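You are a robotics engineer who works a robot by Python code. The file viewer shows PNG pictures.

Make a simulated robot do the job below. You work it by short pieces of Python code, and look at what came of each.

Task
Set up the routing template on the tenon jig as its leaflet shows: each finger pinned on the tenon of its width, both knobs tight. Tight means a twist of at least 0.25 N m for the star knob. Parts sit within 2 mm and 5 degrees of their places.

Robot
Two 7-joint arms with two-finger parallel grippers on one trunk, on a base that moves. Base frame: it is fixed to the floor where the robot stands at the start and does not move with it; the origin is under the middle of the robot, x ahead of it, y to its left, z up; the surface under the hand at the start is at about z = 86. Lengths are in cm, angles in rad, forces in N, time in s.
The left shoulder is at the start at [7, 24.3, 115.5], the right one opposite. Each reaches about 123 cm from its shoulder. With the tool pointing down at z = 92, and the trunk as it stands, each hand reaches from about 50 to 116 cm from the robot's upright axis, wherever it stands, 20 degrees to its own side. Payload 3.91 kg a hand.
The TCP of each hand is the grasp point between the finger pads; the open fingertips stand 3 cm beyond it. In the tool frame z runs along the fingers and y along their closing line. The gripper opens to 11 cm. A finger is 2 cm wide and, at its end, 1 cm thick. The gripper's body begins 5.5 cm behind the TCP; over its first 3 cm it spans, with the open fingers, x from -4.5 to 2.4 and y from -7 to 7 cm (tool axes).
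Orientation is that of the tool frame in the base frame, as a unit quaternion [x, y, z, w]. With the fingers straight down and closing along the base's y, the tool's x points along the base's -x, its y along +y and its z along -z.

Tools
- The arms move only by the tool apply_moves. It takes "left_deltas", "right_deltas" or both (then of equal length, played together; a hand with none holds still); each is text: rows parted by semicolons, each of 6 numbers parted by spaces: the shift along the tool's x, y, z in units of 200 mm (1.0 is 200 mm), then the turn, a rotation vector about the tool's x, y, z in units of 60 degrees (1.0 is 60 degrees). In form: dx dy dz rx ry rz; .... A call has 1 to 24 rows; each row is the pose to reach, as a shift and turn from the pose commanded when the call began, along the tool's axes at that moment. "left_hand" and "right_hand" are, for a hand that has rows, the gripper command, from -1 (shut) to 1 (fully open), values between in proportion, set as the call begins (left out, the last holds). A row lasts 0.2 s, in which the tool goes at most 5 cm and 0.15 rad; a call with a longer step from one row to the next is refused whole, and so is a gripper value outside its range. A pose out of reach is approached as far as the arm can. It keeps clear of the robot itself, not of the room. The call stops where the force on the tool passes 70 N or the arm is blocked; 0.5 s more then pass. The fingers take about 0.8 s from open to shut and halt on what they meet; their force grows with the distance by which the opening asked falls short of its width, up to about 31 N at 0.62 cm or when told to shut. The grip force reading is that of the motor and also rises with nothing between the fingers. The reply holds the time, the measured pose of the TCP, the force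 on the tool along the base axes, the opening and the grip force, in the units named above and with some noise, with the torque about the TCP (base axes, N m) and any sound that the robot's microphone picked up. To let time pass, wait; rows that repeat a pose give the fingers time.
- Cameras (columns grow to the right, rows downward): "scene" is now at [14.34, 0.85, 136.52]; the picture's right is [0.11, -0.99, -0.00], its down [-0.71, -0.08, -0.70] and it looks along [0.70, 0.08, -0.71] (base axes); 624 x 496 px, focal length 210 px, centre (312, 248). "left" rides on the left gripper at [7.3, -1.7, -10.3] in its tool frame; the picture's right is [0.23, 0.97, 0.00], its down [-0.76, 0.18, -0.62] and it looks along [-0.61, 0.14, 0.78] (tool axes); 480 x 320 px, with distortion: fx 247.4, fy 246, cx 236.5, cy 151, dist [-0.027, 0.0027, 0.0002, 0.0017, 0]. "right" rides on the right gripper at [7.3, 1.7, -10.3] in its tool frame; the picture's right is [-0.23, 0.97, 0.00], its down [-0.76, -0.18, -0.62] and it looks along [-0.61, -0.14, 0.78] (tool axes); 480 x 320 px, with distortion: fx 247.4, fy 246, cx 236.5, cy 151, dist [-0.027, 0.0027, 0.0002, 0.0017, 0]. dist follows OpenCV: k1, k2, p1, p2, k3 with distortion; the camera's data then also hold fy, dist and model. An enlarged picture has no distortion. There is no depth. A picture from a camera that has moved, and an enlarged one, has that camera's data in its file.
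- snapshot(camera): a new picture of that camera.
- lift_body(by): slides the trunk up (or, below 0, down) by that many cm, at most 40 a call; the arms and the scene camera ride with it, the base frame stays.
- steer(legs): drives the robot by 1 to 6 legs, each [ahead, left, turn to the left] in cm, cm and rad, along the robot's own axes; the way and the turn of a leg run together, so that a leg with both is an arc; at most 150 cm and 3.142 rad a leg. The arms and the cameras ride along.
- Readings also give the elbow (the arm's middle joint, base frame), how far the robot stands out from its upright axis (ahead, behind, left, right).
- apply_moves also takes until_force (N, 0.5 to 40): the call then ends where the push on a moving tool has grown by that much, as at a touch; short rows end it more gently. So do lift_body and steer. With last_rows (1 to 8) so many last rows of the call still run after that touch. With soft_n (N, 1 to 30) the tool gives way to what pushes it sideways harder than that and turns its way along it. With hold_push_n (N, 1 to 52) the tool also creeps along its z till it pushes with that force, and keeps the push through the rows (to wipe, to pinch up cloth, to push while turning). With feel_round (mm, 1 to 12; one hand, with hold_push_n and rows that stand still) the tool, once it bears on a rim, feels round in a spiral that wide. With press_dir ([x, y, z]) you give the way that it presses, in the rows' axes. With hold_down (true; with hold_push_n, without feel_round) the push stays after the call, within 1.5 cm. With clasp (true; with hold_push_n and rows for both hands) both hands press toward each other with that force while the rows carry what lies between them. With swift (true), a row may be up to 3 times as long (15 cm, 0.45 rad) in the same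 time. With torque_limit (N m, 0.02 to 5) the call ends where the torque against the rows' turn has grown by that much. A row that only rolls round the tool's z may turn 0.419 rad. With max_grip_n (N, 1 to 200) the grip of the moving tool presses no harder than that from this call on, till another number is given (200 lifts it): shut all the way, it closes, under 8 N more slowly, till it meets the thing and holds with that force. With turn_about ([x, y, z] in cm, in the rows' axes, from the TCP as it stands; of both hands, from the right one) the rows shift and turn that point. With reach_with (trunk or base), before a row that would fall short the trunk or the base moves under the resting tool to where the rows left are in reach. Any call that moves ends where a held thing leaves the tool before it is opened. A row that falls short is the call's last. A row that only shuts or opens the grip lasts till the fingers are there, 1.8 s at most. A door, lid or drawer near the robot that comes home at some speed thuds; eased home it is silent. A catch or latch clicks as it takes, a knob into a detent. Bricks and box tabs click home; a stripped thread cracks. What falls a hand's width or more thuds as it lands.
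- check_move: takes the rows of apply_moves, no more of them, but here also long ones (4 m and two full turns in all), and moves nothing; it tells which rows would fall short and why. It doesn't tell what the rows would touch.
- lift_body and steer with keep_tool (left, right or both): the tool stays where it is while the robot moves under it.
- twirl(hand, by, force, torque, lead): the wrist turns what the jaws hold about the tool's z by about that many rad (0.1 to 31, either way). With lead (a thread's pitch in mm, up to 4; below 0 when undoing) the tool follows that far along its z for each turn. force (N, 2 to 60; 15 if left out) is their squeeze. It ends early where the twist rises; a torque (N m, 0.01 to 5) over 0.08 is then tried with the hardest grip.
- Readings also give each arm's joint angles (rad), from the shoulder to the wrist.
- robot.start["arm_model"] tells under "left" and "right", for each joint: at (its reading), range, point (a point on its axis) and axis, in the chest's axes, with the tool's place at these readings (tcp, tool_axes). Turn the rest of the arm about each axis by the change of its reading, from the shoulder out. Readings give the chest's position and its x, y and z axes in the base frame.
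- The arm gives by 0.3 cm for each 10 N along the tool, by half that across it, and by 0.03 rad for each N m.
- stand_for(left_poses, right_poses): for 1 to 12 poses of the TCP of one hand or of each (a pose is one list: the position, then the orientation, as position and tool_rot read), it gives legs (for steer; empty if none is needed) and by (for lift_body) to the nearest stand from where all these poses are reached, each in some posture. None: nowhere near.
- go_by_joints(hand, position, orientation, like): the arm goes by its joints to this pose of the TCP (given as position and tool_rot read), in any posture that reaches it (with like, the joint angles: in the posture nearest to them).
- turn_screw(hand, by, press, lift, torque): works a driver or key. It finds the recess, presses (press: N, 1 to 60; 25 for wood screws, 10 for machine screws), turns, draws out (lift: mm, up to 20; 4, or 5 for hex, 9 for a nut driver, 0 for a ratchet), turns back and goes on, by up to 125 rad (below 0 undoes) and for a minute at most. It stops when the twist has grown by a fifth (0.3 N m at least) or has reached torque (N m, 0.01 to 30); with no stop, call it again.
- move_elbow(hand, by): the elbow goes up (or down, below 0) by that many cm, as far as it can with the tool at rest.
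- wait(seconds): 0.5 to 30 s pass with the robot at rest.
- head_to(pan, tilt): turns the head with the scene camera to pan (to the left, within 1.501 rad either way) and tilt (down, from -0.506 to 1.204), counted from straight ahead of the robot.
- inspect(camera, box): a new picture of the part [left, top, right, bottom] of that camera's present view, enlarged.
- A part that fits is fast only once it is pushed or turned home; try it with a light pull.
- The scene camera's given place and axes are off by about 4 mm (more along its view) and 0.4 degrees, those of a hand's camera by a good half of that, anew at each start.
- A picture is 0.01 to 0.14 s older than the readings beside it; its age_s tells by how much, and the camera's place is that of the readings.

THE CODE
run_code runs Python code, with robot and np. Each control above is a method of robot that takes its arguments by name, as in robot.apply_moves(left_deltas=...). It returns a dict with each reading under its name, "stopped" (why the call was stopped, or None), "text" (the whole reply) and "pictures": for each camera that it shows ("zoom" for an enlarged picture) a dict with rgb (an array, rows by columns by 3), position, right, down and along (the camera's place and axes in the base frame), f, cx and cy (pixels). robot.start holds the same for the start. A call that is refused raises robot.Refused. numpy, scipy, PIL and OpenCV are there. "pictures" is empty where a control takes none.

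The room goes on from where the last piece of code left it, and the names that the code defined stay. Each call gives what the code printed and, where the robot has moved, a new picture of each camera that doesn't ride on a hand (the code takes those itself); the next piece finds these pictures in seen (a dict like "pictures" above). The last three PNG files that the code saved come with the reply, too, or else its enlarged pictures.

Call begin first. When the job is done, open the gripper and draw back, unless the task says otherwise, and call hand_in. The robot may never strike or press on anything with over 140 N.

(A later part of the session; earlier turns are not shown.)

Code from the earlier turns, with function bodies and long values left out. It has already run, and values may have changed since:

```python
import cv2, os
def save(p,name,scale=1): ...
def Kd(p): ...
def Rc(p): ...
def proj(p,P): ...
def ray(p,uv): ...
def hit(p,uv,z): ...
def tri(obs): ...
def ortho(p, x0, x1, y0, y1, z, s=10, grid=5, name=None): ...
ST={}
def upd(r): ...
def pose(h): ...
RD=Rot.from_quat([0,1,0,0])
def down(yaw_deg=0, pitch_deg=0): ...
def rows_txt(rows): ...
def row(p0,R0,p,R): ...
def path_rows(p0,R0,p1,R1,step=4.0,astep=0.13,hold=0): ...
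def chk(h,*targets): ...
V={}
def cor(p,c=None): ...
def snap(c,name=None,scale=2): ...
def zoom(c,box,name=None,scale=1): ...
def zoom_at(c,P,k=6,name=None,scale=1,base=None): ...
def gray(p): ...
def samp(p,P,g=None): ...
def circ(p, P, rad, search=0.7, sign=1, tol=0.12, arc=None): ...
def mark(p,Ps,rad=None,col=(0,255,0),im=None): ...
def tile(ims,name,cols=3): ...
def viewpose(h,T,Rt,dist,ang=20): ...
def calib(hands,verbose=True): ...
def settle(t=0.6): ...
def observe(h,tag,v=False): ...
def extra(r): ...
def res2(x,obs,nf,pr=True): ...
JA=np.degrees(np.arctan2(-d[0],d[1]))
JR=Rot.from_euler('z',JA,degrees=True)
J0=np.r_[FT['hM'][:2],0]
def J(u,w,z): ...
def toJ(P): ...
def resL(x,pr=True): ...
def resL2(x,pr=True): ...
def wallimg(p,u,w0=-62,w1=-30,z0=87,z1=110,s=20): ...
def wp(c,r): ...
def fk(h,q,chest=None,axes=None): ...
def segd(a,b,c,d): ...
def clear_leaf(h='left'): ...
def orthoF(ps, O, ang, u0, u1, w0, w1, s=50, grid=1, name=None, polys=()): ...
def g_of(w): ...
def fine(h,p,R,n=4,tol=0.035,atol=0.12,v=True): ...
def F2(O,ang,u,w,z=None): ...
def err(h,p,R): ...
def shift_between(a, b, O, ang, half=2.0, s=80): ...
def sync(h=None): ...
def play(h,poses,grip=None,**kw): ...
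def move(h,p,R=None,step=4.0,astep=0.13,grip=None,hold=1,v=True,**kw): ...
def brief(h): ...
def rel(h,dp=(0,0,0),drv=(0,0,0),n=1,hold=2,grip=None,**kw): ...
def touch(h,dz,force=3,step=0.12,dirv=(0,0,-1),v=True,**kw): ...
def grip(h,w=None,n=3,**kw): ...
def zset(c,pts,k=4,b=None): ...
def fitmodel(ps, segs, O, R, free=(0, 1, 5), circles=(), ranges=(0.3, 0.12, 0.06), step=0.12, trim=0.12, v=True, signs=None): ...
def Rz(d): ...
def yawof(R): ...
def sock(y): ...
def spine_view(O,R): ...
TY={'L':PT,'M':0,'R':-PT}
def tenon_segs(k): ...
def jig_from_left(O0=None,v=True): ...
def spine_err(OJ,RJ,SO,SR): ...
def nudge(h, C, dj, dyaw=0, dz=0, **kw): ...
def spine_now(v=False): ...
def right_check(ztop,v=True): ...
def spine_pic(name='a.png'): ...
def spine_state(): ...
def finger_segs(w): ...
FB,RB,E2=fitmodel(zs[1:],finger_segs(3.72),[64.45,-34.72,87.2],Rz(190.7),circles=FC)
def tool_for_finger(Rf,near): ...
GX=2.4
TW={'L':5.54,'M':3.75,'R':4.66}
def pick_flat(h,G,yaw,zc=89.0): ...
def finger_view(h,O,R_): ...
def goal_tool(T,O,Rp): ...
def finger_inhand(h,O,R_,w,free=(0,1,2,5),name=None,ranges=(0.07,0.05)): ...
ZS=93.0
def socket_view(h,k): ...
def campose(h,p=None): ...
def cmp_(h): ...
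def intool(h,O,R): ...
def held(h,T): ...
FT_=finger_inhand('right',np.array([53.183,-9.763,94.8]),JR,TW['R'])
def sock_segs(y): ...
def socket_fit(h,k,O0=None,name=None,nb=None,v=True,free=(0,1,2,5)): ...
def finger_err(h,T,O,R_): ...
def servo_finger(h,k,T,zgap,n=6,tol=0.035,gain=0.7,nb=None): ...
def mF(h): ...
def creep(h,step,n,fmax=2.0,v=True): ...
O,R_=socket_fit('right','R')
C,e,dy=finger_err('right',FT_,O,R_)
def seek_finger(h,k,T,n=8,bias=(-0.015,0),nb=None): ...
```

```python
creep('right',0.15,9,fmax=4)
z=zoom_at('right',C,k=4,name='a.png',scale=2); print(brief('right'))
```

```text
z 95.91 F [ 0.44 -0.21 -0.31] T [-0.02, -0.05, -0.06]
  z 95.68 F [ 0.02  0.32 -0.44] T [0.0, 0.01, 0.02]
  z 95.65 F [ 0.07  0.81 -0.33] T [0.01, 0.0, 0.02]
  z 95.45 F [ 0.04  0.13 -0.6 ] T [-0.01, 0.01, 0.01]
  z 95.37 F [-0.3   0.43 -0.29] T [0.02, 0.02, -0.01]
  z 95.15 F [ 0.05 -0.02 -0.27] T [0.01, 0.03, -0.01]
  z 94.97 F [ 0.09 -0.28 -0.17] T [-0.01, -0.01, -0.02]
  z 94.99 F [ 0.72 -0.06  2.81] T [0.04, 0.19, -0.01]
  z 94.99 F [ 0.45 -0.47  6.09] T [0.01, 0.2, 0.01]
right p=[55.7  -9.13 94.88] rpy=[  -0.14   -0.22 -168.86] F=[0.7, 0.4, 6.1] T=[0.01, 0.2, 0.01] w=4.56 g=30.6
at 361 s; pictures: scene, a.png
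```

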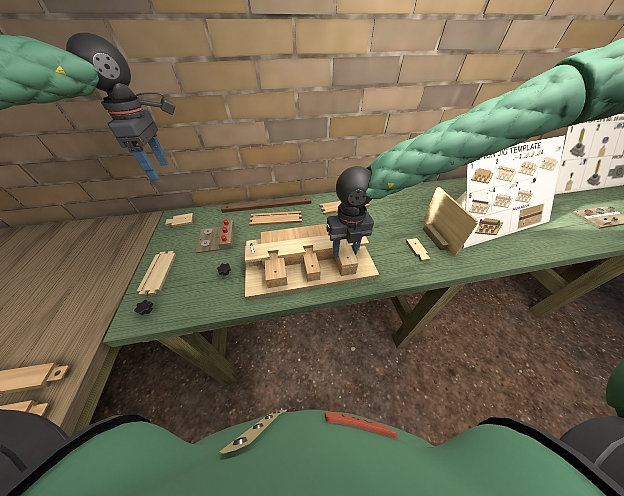

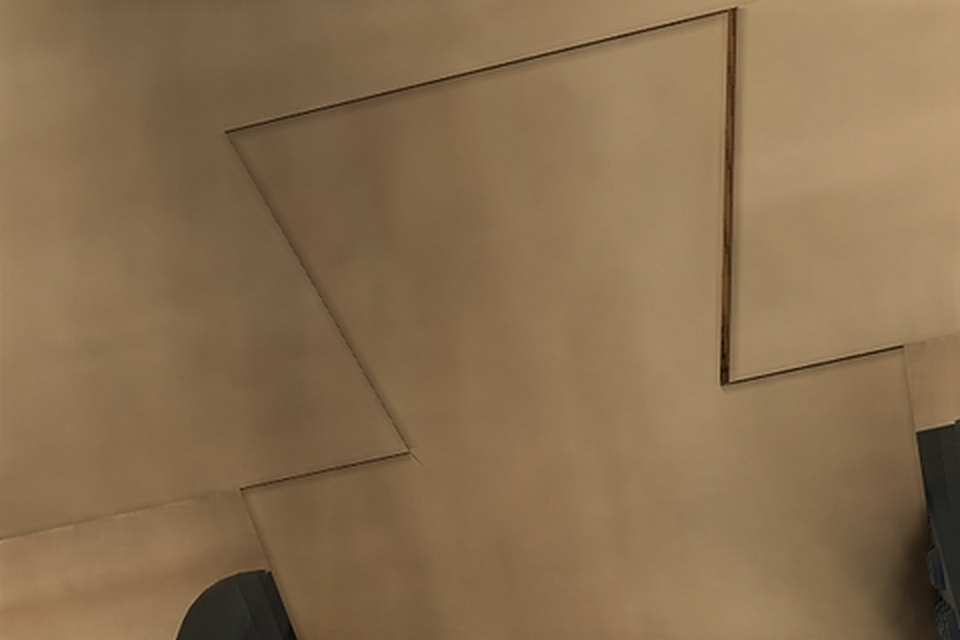

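```python
rel('right',[0,0,0.12]); grip('right',6.5,n=4); rel('right',[0,0,13],n=5)
G=FB+RB.apply([GX,0,0]); y=tool_for_finger(RB,0); print(G,toJ(G),y)
move('right',[58,-22,109],down(-70)); move('right',[G[0]-1,G[1]+3,107],down(y),grip=g_of(6))
BA,BB=J(15.4,-47.3,102),J(0,-47.3,102)
def clear_board():
    P=fk('right',ST['right_joint angles'])[0]; return round(min(segd(P[i],P[i+1],BA,BB) for i in(3,4)),1)
print(clear_leaf('right'),clear_board(),ST['right_elbow'])
move('right',[G[0],G[1],99],step=2,until_force=6); print(clear_leaf('right'),clear_board(),ST['right_elbow'])
move('right',[G[0],G[1],93],step=1.5,until_force=6); print(clear_leaf('right'),clear_board(),ST['right_elbow']); settle()
def finger_table(h,O,R_,w,name=None):
    zs=finger_view(h,O,R_); c=circ(zs[-1],O,0.335,search=0.7,tol=0.06); print('hole',c[0]-O,c[1:]); O=c[0]; s=finger_segs(w)
    O,R_,E=fitmodel(zs,[s[0],s[2],s[4],s[6],s[7]],O,R_,circles=[((0,0),0.335)],ranges=(0.15,0.08),v=False)
    O,R_,E=fitmodel(zs,s,O,R_,circles=[((0,0),0.335)],free=(0,1,2,5),ranges=(0.07,0.05)); print(O,yawof(R_))
    if name: orthoF(zs,O,yawof(R_),-4,8,-5,5,s=60,grid=0,polys=[E],name=name)
    return O,R_
FB,RB=finger_table('right',FB,RB,TW['M'],'a.png')
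r=robot.inspect(camera='scene',box=[370,150,560,300]); save(r['pictures']['zoom'],'b.png')
```

```text
grip right p=[55.67 -9.16 94.87] rpy=[   0.07   -0.47 -168.75] F=[-0.3, 0.3, 0.6] T=[-0.01, -0.02, 0.0] w=6.50 g=0.0 []
[ 62.141 -35.199  87.2  ] [  3.558 -37.201  87.2  ] 10.876858146007038
right p=[ 58.02 -22.06 108.98] rpy=[ -0.32   0.06 -70.21] F=[0.7, -0.4, 0.7] T=[0.0, -0.02, 0.03] w=6.50 g=0.0
right p=[ 61.22 -32.19 107.03] rpy=[ 0.33 -0.15 10.67] F=[-0.4, -0.2, -0.4] T=[0.0, -0.01, -0.04] w=6.00 g=0.1
18.4 26.6 [30.02, -71.93, 128.76]
right p=[ 62.27 -35.03  99.1 ] rpy=[ 0.22 -0.14 10.55] F=[0.8, 0.3, -0.2] T=[0.02, 0.01, -0.02] w=6.00 g=0.0
13.5 18.8 [29.17, -72.84, 125.69]
right p=[ 62.   -35.25  92.95] rpy=[ 0.22 -0.14 10.55] F=[-0.3, -1.2, 0.4] T=[0.03, -0.03, -0.01] w=6.00 g=0.0
12.4 13.6 [29.66, -72.58, 124.21]
hole [-0.139  0.131  0.   ] (np.float64(0.331), 0.0047, 7.9)
fit n=273 med=0.007 per edge [0.01, -0.02, -0.008, -0.007, -0.007, -0.02, 0.011, -0.007, -0.008]
[ 64.303 -34.616  87.3  ] -169.21547214142885
at 379 s; pictures: scene, a.png, b.png
```

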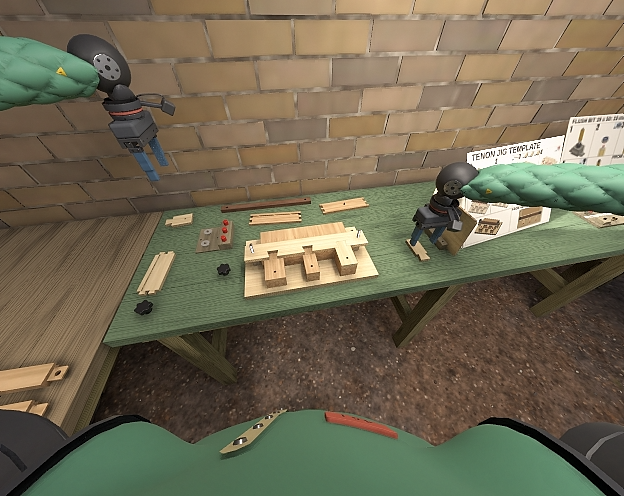

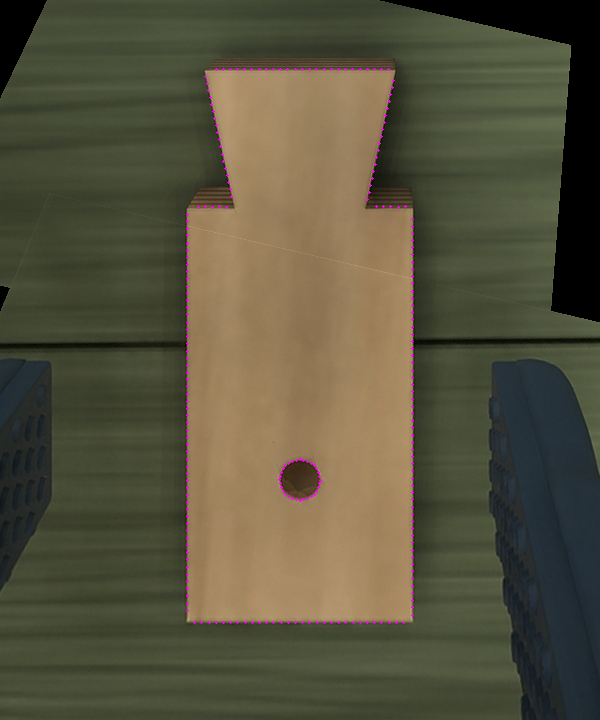

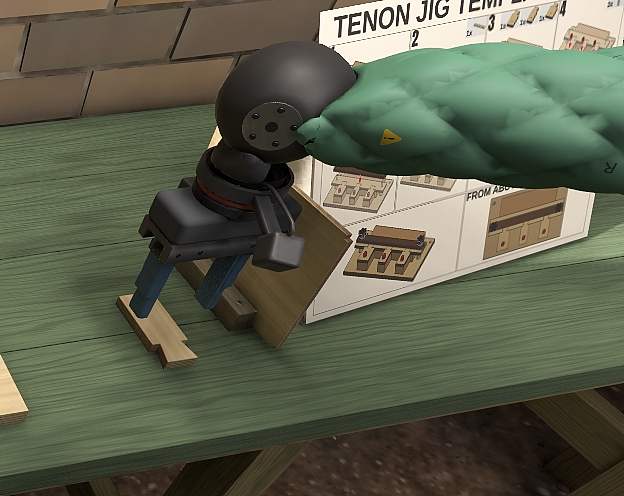

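```python
G=FB+RB.apply([GX,0,0]); y=tool_for_finger(RB,0)
pick_flat('right',G,y); print(clear_leaf('right'),clear_board())
FT_=finger_inhand('right',FB,RB,TW['M'])
rel('right',[0,0,4],n=3); move('right',[G[0]-1,G[1]+3,108],step=3)
pg,Rg=goal_tool(FT_,J(0,TY['M'],97),JR); yg=(Rg*RD.inv()).as_euler('xyz',degrees=True)[2]; print(pg,yg)
move('right',[58,-15,108],down(-70)); move('right',[pg[0],pg[1],104],down(yg)); move('right',[pg[0],pg[1],96.8],step=1.5,until_force=5); settle()
FT_=finger_inhand('right',*held('right',FT_),TW['M'],name='a.png')
O,R_=socket_fit('right','M',name='b.png',nb=[1]); print(toJ(O),yawof(R_)-JA)
C,e,dy=finger_err('right',FT_,O,R_)
```

```text
right p=[ 61.99 -34.96  90.18] rpy=[ 0.    0.   10.91] F=[0.5, -0.3, 0.2] T=[0.01, 0.04, -0.01] w=6.00 g=0.2
touch right p=[ 62.07 -35.08  89.08] rpy=[ 0.    0.   11.02] F=[0.9, -0.7, 0.9] T=[0.03, 0.02, 0.01] w=6.00 g=0.0 STOP: stopped in row 14 (right hand): the force on the tool changed by as much as was asked; the
grip right p=[ 62.01 -35.16  89.14] rpy=[ 0.01  0.11 11.02] F=[0.4, -0.2, 0.2] T=[-0.04, 0.02, 0.01] w=3.71 g=30.6 []
12.2 10.7
hole [ 0.102 -0.048  0.   ] (np.float64(0.324), 0.0046, 6.7)
fit n=176 med=0.004 per edge [-0.02, -0.002, -0.002, -0.002, -0.014, -0.002, 0.016, 0.01, -0.008]
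in tool [-2.58   0.015  1.845] [0.084 0.144 0.213] world [ 64.487 -34.665  87.198]
right p=[ 61.16 -31.77 107.97] rpy=[ 0.01  0.11 11.02] F=[0.4, 0.1, -0.8] T=[-0.03, 0.02, 0.05] w=3.71 g=31.2
[53.785  1.073 98.851] -168.7519739430921
right p=[ 57.93 -15.01 107.85] rpy=[  0.03   0.16 -70.21] F=[0.1, 0.2, 0.1] T=[0.03, -0.02, 0.01] w=3.71 g=31.2
right p=[ 53.6    1.14 104.  ] rpy=[   0.1    -0.13 -168.64] F=[0.1, 0.1, -0.2] T=[-0.03, 0.01, 0.02] w=3.71 g=30.8
right p=[53.68  0.96 96.49] rpy=[   0.1    -0.13 -168.64] F=[-0.4, 0.0, -0.3] T=[-0.04, 0.01, -0.02] w=3.71 g=30.5
hole [-0.015 -0.006  0.   ] (np.float64(0.333), 0.0004, 9.7)
fit n=175 med=0.005 per edge [-0.013, -0.008, -0.0, -0.008, -0.013, -0.002, 0.013, 0.005, -0.008]
in tool [-2.575  0.021  1.826] [0.084 0.144 0.264] world [51.194  0.294 94.559]
fit n=388 med=0.003 per edge [0.004, -0.002, -0.003, -0.015, -0.001, 0.002, None, 0.012]
[-0.02   0.058 92.817] -0.058012921416777274
tail err [-0.098 -0.273  1.729] dyaw 0.26 tilt [-0.064  0.143]
at 400 s; pictures: scene, a.png, b.png
```

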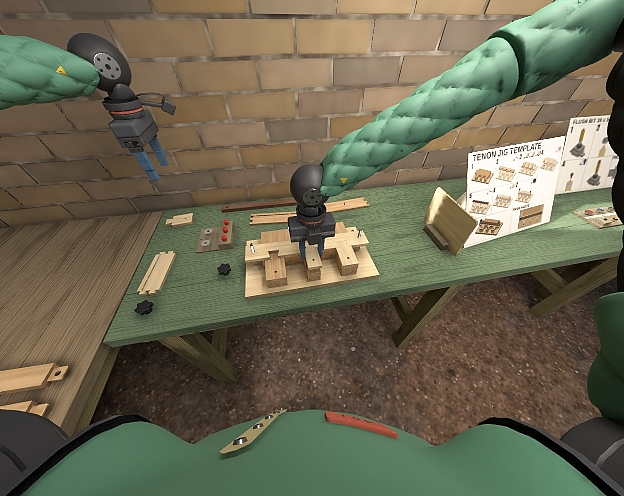

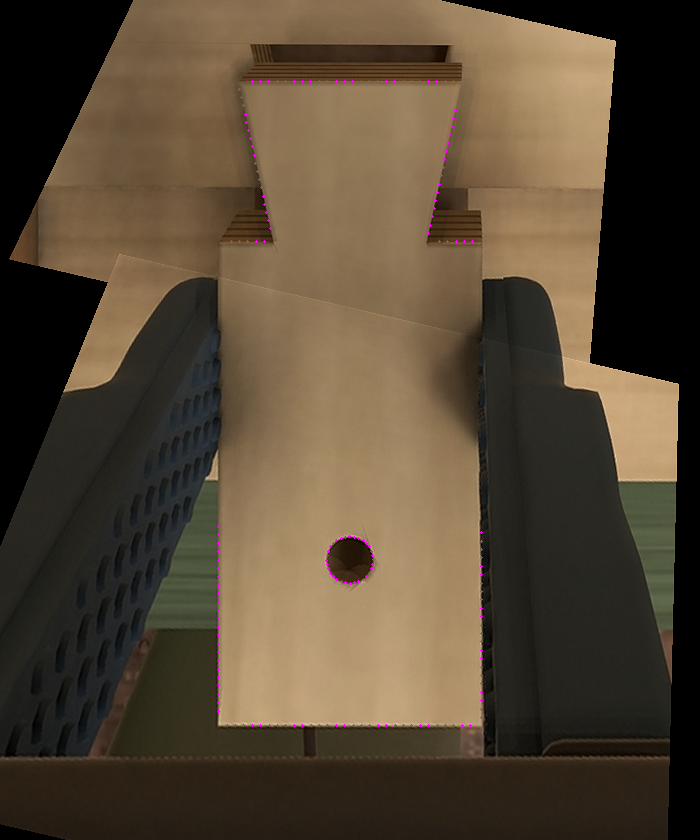

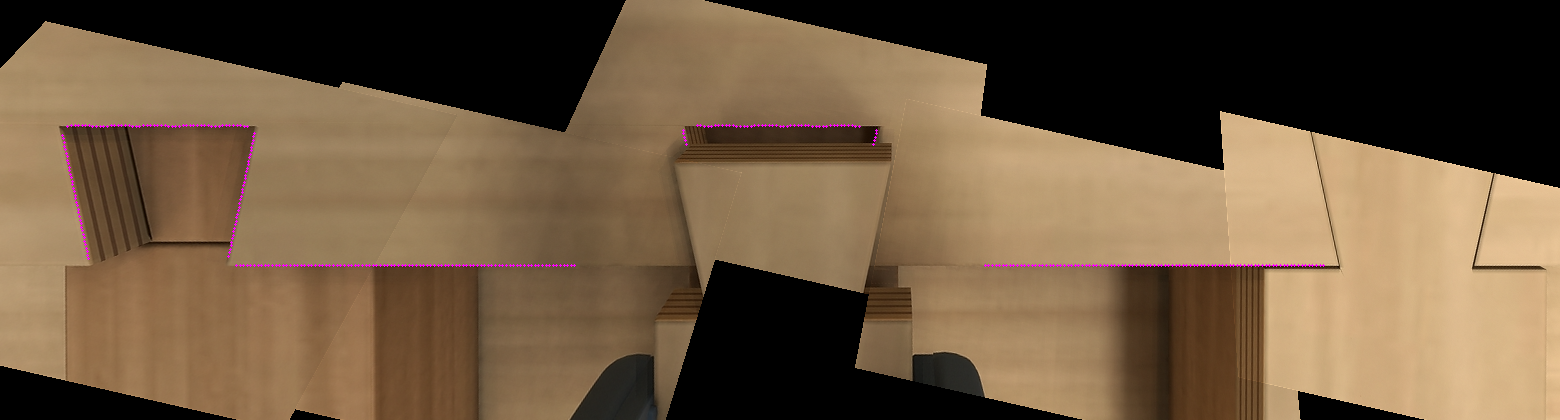

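```python
ok,e=servo_finger('right','M',FT_,0.2,n=8,nb=[1])
hitb=creep('right',0.1,4,fmax=1.5)
O,R_=socket_fit('right','M',nb=[1]); C,e,dy=finger_err('right',FT_,O,R_)
z=zoom_at('right',C,k=4,name='a.png',scale=2)
```

```text
tail err [-0.099 -0.272  1.728] dyaw 0.26 tilt [-0.064  0.143]
   F [-0.04, 0.27, -0.36] [0.01, -0.03, -0.02]
tail err [ 0.081 -0.011  1.503] dyaw 0.25 tilt [-0.044  0.272]
   F [-0.03, -0.1, 0.01] [0.0, 0.02, 0.01]
tail err [-0.073  0.001  1.455] dyaw 0.25 tilt [-0.029  0.186]
   F [-0.57, 0.06, -0.16] [-0.02, -0.01, -0.02]
tail err [-0.06  -0.032  1.425] dyaw -0.26 tilt [-0.026  0.254]
   F [0.26, -0.16, -0.11] [-0.01, 0.0, 0.03]
tail err [-0.019 -0.286  1.474] dyaw -0.24 tilt [-0.095  0.236]
   F [0.25, -0.27, -0.43] [0.05, 0.02, -0.03]
tail err [ 0.027 -0.085  1.438] dyaw -0.23 tilt [-0.148  0.217]
   F [-0.01, 0.1, -0.08] [0.02, 0.01, 0.0]
tail err [ 0.036 -0.074  1.499] dyaw 0.24 tilt [-0.102  0.229]
   F [0.06, -0.19, -0.15] [0.0, -0.02, -0.01]
tail err [0.07  0.197 1.465] dyaw 0.24 tilt [-0.109  0.397]
  z 96.04 F [-0.15 -0.05 -0.1 ] T [0.02, -0.02, 0.0]
  z 96.10 F [-0.65 -1.09  2.2 ] T [0.01, -0.04, 0.01]
fit n=418 med=0.002 per edge [-0.002, -0.002, 0.002, -0.004, -0.001, -0.005, -0.016, -0.042]
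tail err [0.086 0.407 1.258] dyaw 0.19 tilt [-0.049  0.233]
at 411 s; pictures: scene, a.png
```

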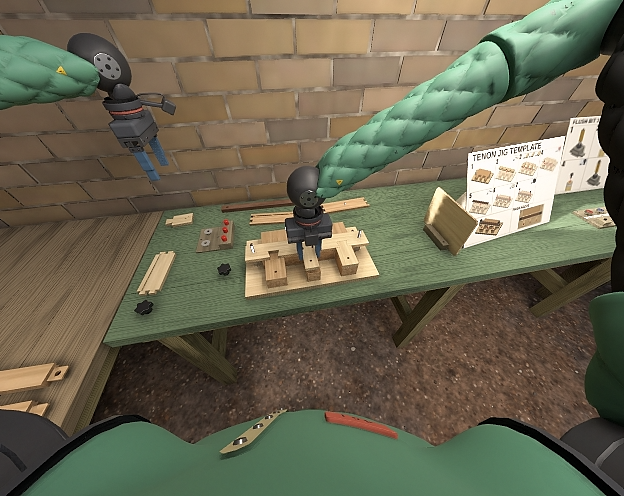

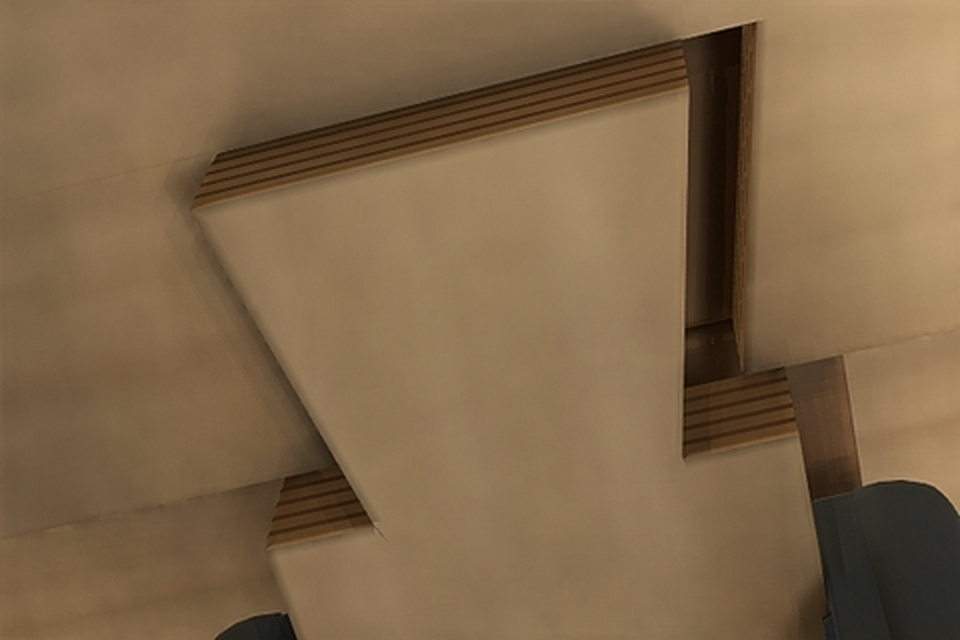

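```python
def seek_finger(h,k,T,n=14,bias=(-0.015,0),nb=None,maxstep=0.08):
    O=None
    for i in range(n):
        O,R_=socket_fit(h,k,O0=None if O is None else np.r_[O[:2],ZS],v=False,nb=nb); C,e,dy=finger_err(h,T,O,R_); F=mF(h); print('   F',F,ST[h+'_wrist_torque'])
        if e[2]<1.1 and F[2]<1.5: return True
        d=np.clip(-(e[:2]-bias)*0.6,-maxstep,maxstep); d[abs(d)<0.012]=0
        dz=-0.08 if F[2]<1.5 else (0.05 if F[2]>5 else 0)
        nudge(h,C,d,0,dz); settle(0.5)
    return False
print(seek_finger('right','M',FT_,nb=[1]))
z=zoom_at('right',C,k=4,name='a.png',scale=2)
```

```text
tail err [0.089 0.402 1.266] dyaw 0.19 tilt [-0.049  0.233]
   F [-0.65 -1.09  2.2 ] [0.01, -0.04, 0.01]
tail err [0.091 0.323 1.275] dyaw 0.30 tilt [-0.177  0.283]
   F [0.18 0.49 0.58] [0.01, -0.03, 0.03]
tail err [0.079 0.433 1.265] dyaw 0.30 tilt [-0.005  0.113]
   F [-0.42  1.    3.77] [0.08, -0.05, 0.05]
tail err [0.015 0.174 1.276] dyaw 0.28 tilt [0.008 0.079]
   F [0.5  1.4  3.96] [0.13, -0.12, -0.02]
tail err [-0.041  0.098  1.269] dyaw 0.34 tilt [0.046 0.161]
   F [-0.19  0.99  3.34] [0.09, -0.05, 0.03]
tail err [-0.044 -0.001  1.282] dyaw 0.26 tilt [-0.017  0.256]
   F [0.04 0.3  1.03] [0.04, -0.02, 0.03]
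tail err [-0.039  0.009  1.272] dyaw 0.28 tilt [-0.048  0.106]
   F [-0.8  -0.31  3.66] [0.08, -0.11, 0.0]
tail err [-0.034  0.003  1.262] dyaw 0.27 tilt [-0.044  0.101]
   F [-0.57  0.37  3.31] [0.07, -0.12, 0.0]
tail err [-0.028  0.004  1.264] dyaw 0.27 tilt [-0.046  0.093]
   F [-0.63 -0.14  3.28] [0.02, -0.14, 0.01]
tail err [-0.023  0.005  1.269] dyaw 0.27 tilt [-0.046  0.089]
   F [-0.22 -0.13  2.98] [0.09, -0.13, 0.0]
tail err [-0.023  0.003  1.263] dyaw 0.27 tilt [-0.045  0.086]
   F [-0.38 -0.04  2.83] [0.12, -0.11, 0.01]
tail err [-0.02   0.005  1.264] dyaw 0.27 tilt [-0.045  0.086]
   F [-0.43  0.    3.07] [0.09, -0.1, 0.01]
tail err [-0.022  0.004  1.256] dyaw 0.26 tilt [-0.045  0.086]
   F [-0.24  0.51  2.98] [0.11, -0.09, -0.02]
tail err [-0.022  0.007  1.252] dyaw 0.26 tilt [-0.047  0.085]
   F [0.14 0.1  2.48] [0.08, -0.11, -0.01]
False
at 428 s; pictures: scene, a.png
```

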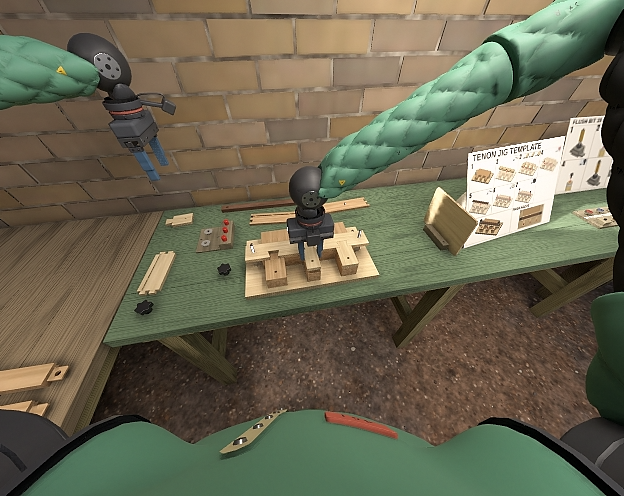

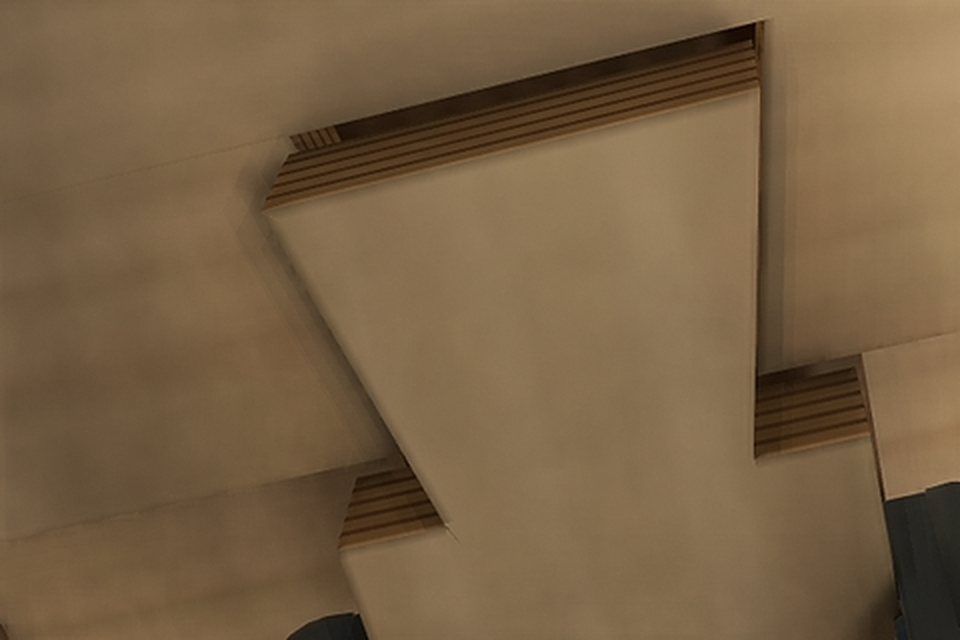

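```python
print(seek_finger('right','M',FT_,nb=[1],bias=(0.025,-0.012),n=7))
z=zoom_at('right',C,k=4,name='a.png',scale=2)
```

```text
tail err [-0.021  0.009  1.255] dyaw 0.26 tilt [-0.046  0.087]
   F [0.04 0.25 2.48] [0.07, -0.12, 0.02]
tail err [-0.021  0.01   1.253] dyaw 0.26 tilt [-0.048  0.087]
   F [0.18 0.18 3.21] [0.06, -0.14, 0.02]
tail err [-0.011  0.006  1.254] dyaw 0.27 tilt [-0.041  0.085]
   F [-1.01 -0.22  3.96] [0.08, -0.12, 0.0]
tail err [-0.019 -0.064  1.102] dyaw 0.25 tilt [-0.147  0.36 ]
   F [-0.43  0.   -0.11] [0.04, -0.01, 0.01]
tail err [ 0.025 -0.048  0.971] dyaw 0.18 tilt [-0.153  0.408]
   F [-0.17 -0.24 -0.46] [-0.04, -0.04, -0.02]
True
at 432 s; pictures: scene, a.png
```

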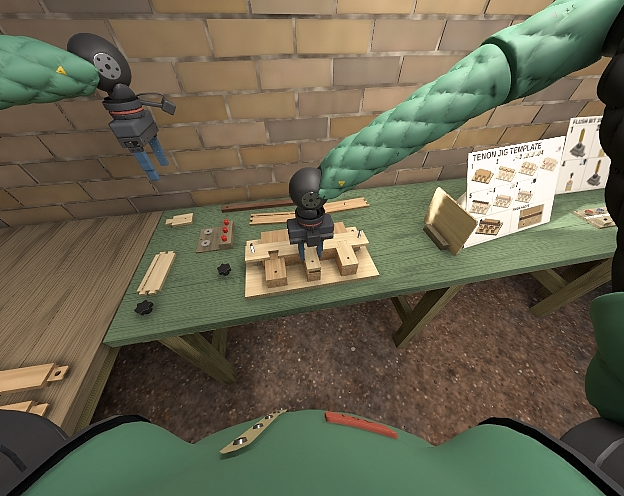

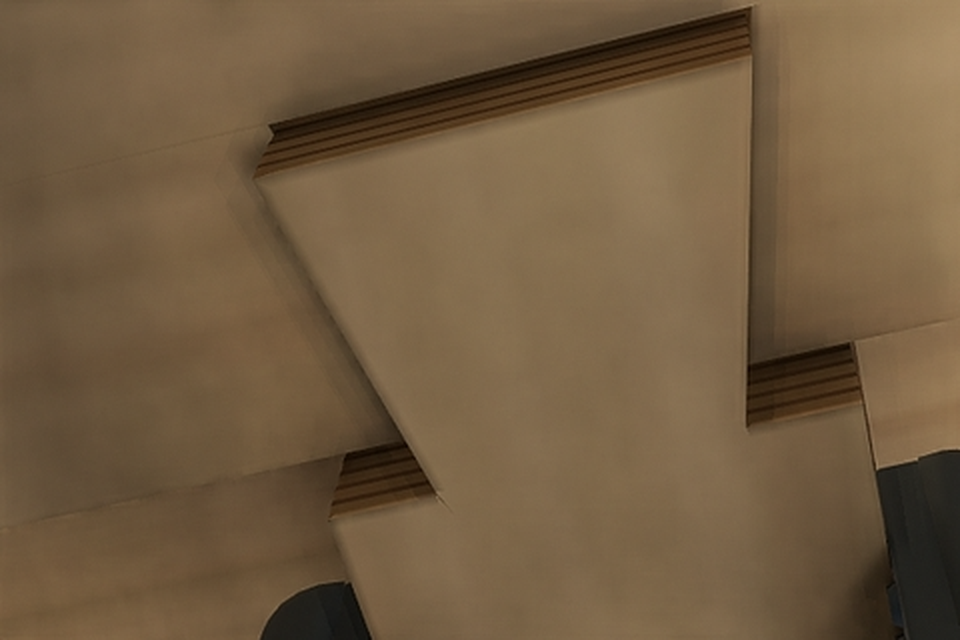

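```python
creep('right',0.15,9,fmax=4)
z=zoom_at('right',C,k=4,name='a.png',scale=2); print(brief('right'))
```

```text
z 95.57 F [ 0.74 -2.44  0.72] T [-0.04, 0.0, -0.12]
  z 95.68 F [ 0.16 -0.71 -0.17] T [-0.05, -0.04, 0.0]
  z 95.38 F [ 0.21  0.37 -0.08] T [0.01, 0.01, -0.03]
  z 95.14 F [-0.3   0.23 -0.12] T [0.03, 0.01, 0.03]
  z 95.19 F [-0.08 -0.19 -0.1 ] T [-0.02, 0.01, -0.03]
  z 94.87 F [ 0.28 -0.42 -0.24] T [0.01, 0.01, -0.03]
  z 94.88 F [-0.53 -0.69  3.19] T [0.04, 0.08, -0.06]
  z 94.87 F [-0.46 -1.29  8.45] T [0.06, 0.11, -0.07]
right p=[53.83  1.19 94.89] rpy=[   0.19   -0.36 -168.75] F=[-0.9, -0.6, 9.9] T=[0.06, 0.11, -0.07] w=3.71 g=30.8
at 441 s; pictures: scene, a.png
```

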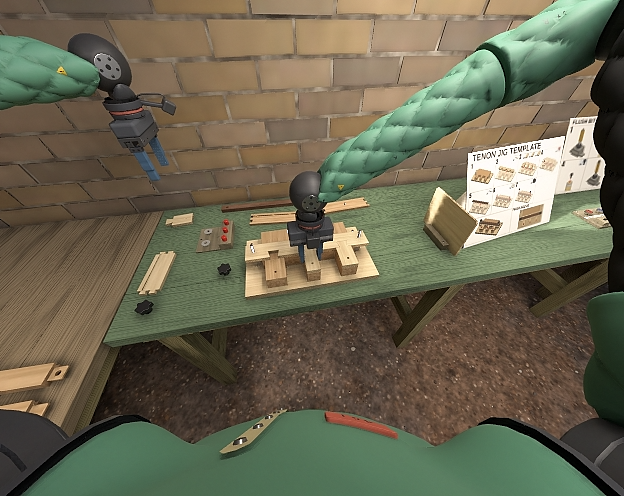

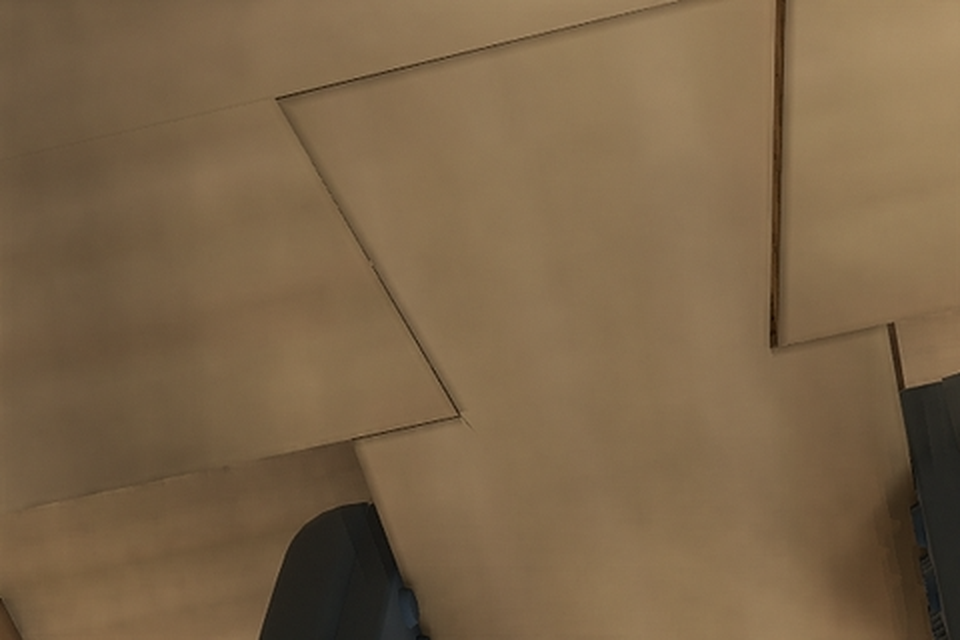

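```python
rel('right',[0,0,0.2]); grip('right',5.6,n=4); rel('right',[0,0,14],n=5)
move('right',[56,-28,116],down(-60))
FCo=np.array([78.4,49.95,87.2]); RCo=Rz(106.8); G=FCo+RCo.apply([GX,0,0]); print(toJ(G))
move('left',[72,45,108],down(190)); move('left',[74,50,106],down(280)); settle(); print(ST['left_joint angles'],[l for l in ST['text'].split('\n') if 'allow' in l])
A=snap('left','a.png'); move('left',[74,56,101],down(280)); settle(); B=snap('left')
def wallimg(p,u,w0,w1,z0=87,z1=105,s=20):
    W,Z=np.meshgrid(np.arange(w1,w0,-1/s),np.arange(z1,z0,-1/s))
    P=J0+JR.apply(np.stack([np.full(W.size,u),W.ravel(),Z.ravel()],1))
    uv=proj(p,P).reshape(*W.shape,2).astype(np.float32)
    return cv2.remap(np.asarray(p['rgb']).astype(np.uint8),uv[...,0],uv[...,1],cv2.INTER_LINEAR)
l1=dict(V['l1'],cam='left')
tile([wallimg(q,44.9,20,55) for q in (A,B,cor(l1),V['f3'])],'b.png',2)
print(chk('left',([G[0],G[1],100],down(286.8)),([G[0],G[1],89],down(286.8))))
```

```text
grip right p=[53.82  1.18 94.88] rpy=[   0.19   -0.36 -168.75] F=[0.5, -0.5, -0.3] T=[-0.01, 0.03, 0.0] w=5.58 g=0.0 []
right p=[ 55.85 -28.1  116.17] rpy=[  0.04   0.16 -60.41] F=[-0.1, 0.1, -0.2] T=[0.01, 0.0, 0.01] w=5.58 g=0.0
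[36.188 45.409 87.2  ]
left p=[ 72.05  44.86 107.94] rpy=[  -0.04   -0.46 -169.9 ] F=[0.4, -0.5, 0.0] T=[0.02, 0.04, -0.01] w=7.52 g=0.1
left p=[ 73.89  49.84 106.13] rpy=[ -0.06   0.25 -80.1 ] F=[1.0, 0.7, -0.1] T=[-0.01, 0.01, 0.0] w=7.52 g=0.1
[2.129, 1.173, -2.122, 1.794, -1.379, 1.496, 2.304] []
left p=[ 73.6   55.87 100.9 ] rpy=[ -0.07   0.09 -80.18] F=[0.3, -1.0, 0.3] T=[0.01, 0.01, -0.01] w=7.52 g=0.0
every row is in reach
at 457 s; pictures: scene, a.png, b.png
```

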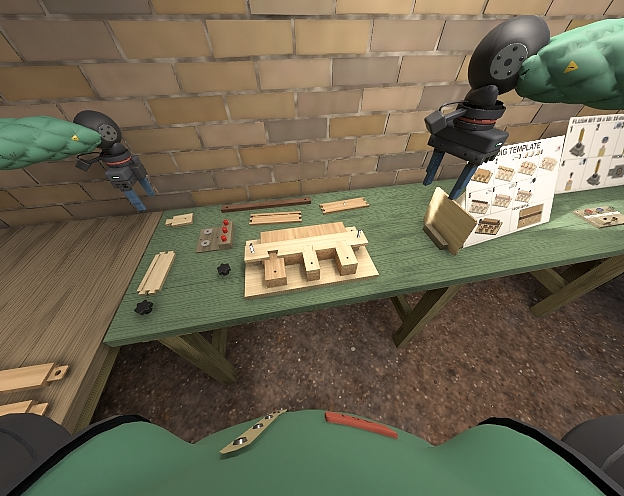

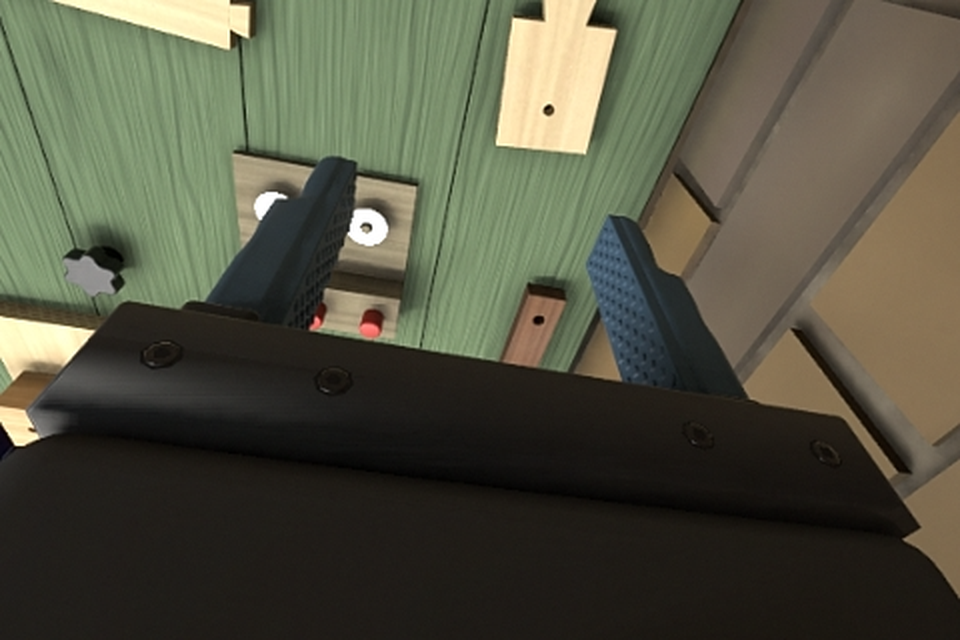

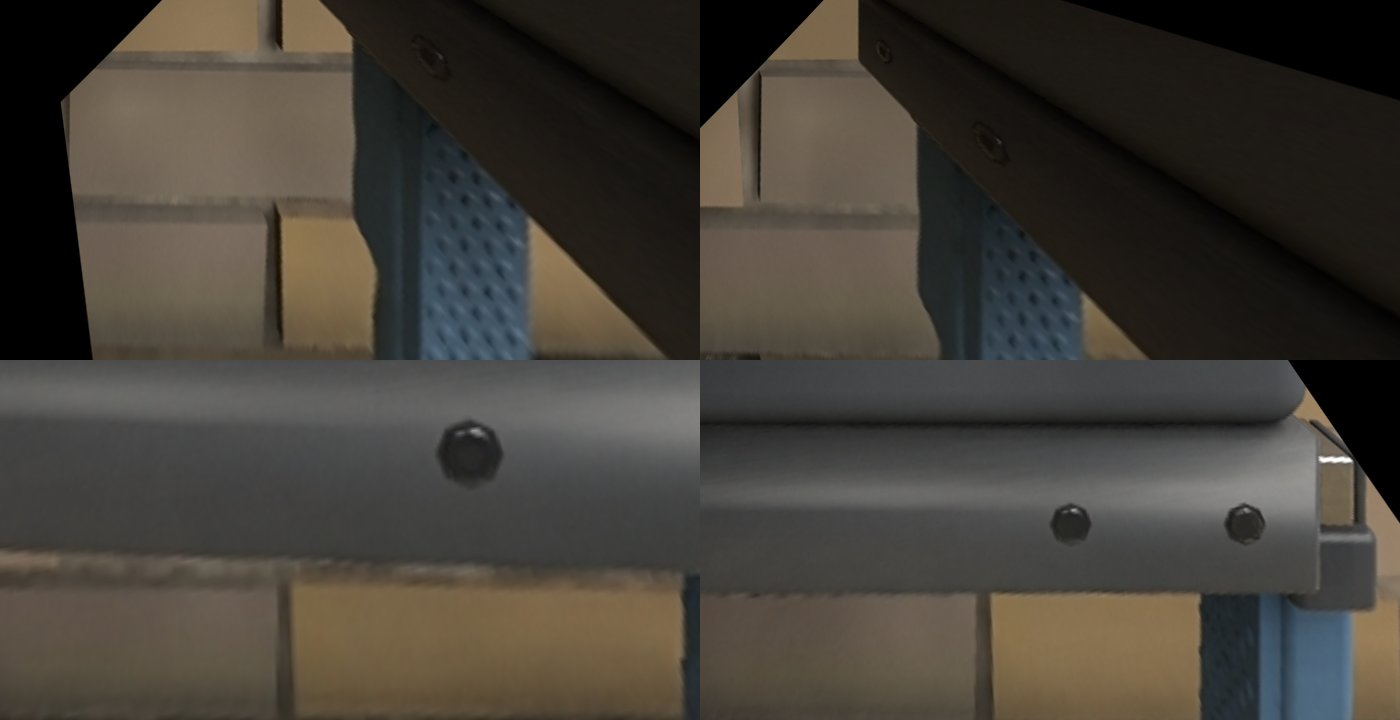

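```python
move('left',[G[0],G[1],100],down(286.8),step=1.5,until_force=5)
move('left',[G[0],G[1],93],step=1.2,until_force=5); settle()
FCo,RCo=finger_table('left',FCo,RCo,TW['L'],'a.png'); snap('left','b.png');
```

```text
left p=[77.67 52.33 99.87] rpy=[ -0.07   0.09 -73.58] F=[0.4, -1.0, 1.0] T=[-0.02, 0.02, 0.0] w=7.52 g=0.0
left p=[77.67 52.06 93.11] rpy=[ -0.07   0.09 -73.58] F=[0.2, 0.1, -0.9] T=[-0.02, -0.01, 0.0] w=7.52 g=0.1
hole [ 0.031 -0.115  0.   ] (np.float64(0.336), 0.0046, 9.5)
fit n=311 med=0.004 per edge [-0.001, -0.019, -0.013, 0.005, -0.015, -0.019, 0.003, -0.002, -0.003]
[78.41  49.878 87.289] 107.09916519472372
at 464 s; pictures: scene, a.png, b.png
```

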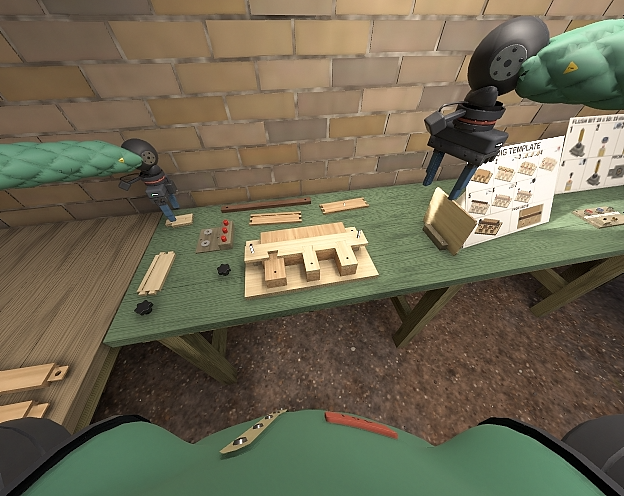

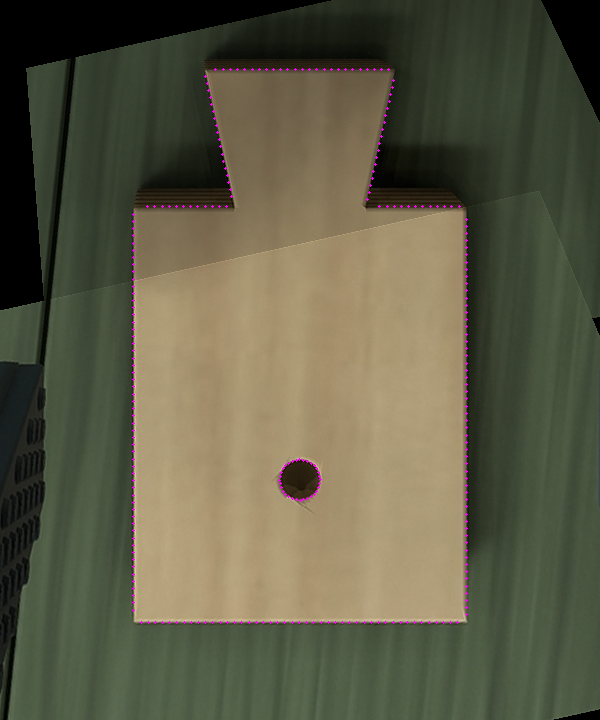

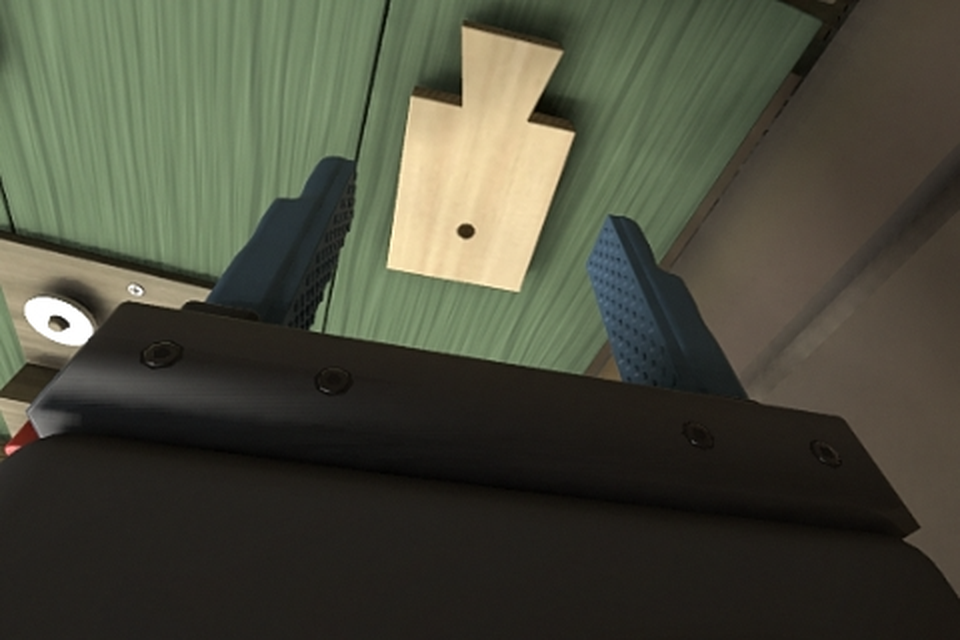

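```python
G=FCo+RCo.apply([GX,0,0]); y=tool_for_finger(RCo,280)
pick_flat('left',G,y)
FT_=finger_inhand('left',FCo,RCo,TW['L'])
rel('left',[-0.3,0,4],n=3); move('left',[G[0]-5,G[1]-3,106],step=3)
pg,Rg=goal_tool(FT_,J(0,TY['L'],97),JR); yg=(Rg*RD.inv()).as_euler('xyz',degrees=True)[2]; print(pg,yg)
move('left',[pg[0],pg[1],105],down(yg)); move('left',[pg[0],pg[1],96.8],step=1.5,until_force=5); settle()
FT_=finger_inhand('left',*held('left',FT_),TW['L'],name='a.png')
O,R_=socket_fit('left','L',name='b.png',nb=[-1]); print(toJ(O),yawof(R_)-JA)
C,e,dy=finger_err('left',FT_,O,R_)
```

```text
left p=[77.67 52.08 90.08] rpy=[ -0.07   0.09 -73.01] F=[-0.3, -0.7, 0.1] T=[-0.01, -0.01, -0.02] w=7.52 g=0.2
touch left p=[77.75 52.01 89.02] rpy=[ -0.07   0.09 -73.01] F=[0.1, 0.7, -0.2] T=[0.0, 0.02, 0.0] w=7.52 g=0.1 STOP: stopped in row 14 (left hand): the force on the tool changed by as much as was asked; the 
grip left p=[77.81 52.12 89.08] rpy=[  0.07  -0.09 -72.91] F=[-1.5, 0.2, 0.6] T=[0.01, 0.05, -0.01] w=5.50 g=31.3 []
hole [0.062 0.028 0.   ] (np.float64(0.338), 0.0039, 9.1)
fit n=199 med=0.004 per edge [-0.009, -0.032, 0.001, -0.001, 0.0, 0.003, -0.0, -0.004, -0.001]
in tool [-2.289 -0.008  1.713] [ 0.03  -0.129 -0.009] world [78.429 49.992 87.42 ]
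left p=[ 72.59  49.33 105.87] rpy=[  0.04  -0.25 -72.91] F=[1.2, 0.4, -1.0] T=[-0.01, -0.03, -0.02] w=5.50 g=30.7
[51.453 11.156 98.707] -168.53006989379892
left p=[ 51.66  11.2  105.26] rpy=[  -0.24   -0.09 -168.18] F=[-0.2, 0.3, 0.1] T=[0.03, 0.05, 0.0] w=5.50 g=30.3
left p=[51.7  11.08 96.83] rpy=[  -0.34    0.04 -168.29] F=[0.1, -0.5, 0.4] T=[0.0, -0.01, -0.02] w=5.50 g=30.6
hole [ 0.008 -0.002  0.   ] (np.float64(0.332), 0.0004, 10.4)
fit n=203 med=0.004 per edge [-0.001, -0.032, -0.001, -0.002, -0.001, 0.004, -0.002, -0.011, -0.008]
in tool [-2.273 -0.002  1.697] [ 0.03  -0.129  0.093] world [49.441 10.684 95.173]
fit n=364 med=0.003 per edge [-0.002, -0.002, 0.003, -0.002, -0.002, -0.001, 0.032, -0.011]
[ 0.06  10.488 92.985] -0.3073256471903427
tail err [ 0.168 -0.129  2.189] dyaw 0.68 tilt [ 0.416 -0.008]
at 482 s; pictures: scene, a.png, b.png
```

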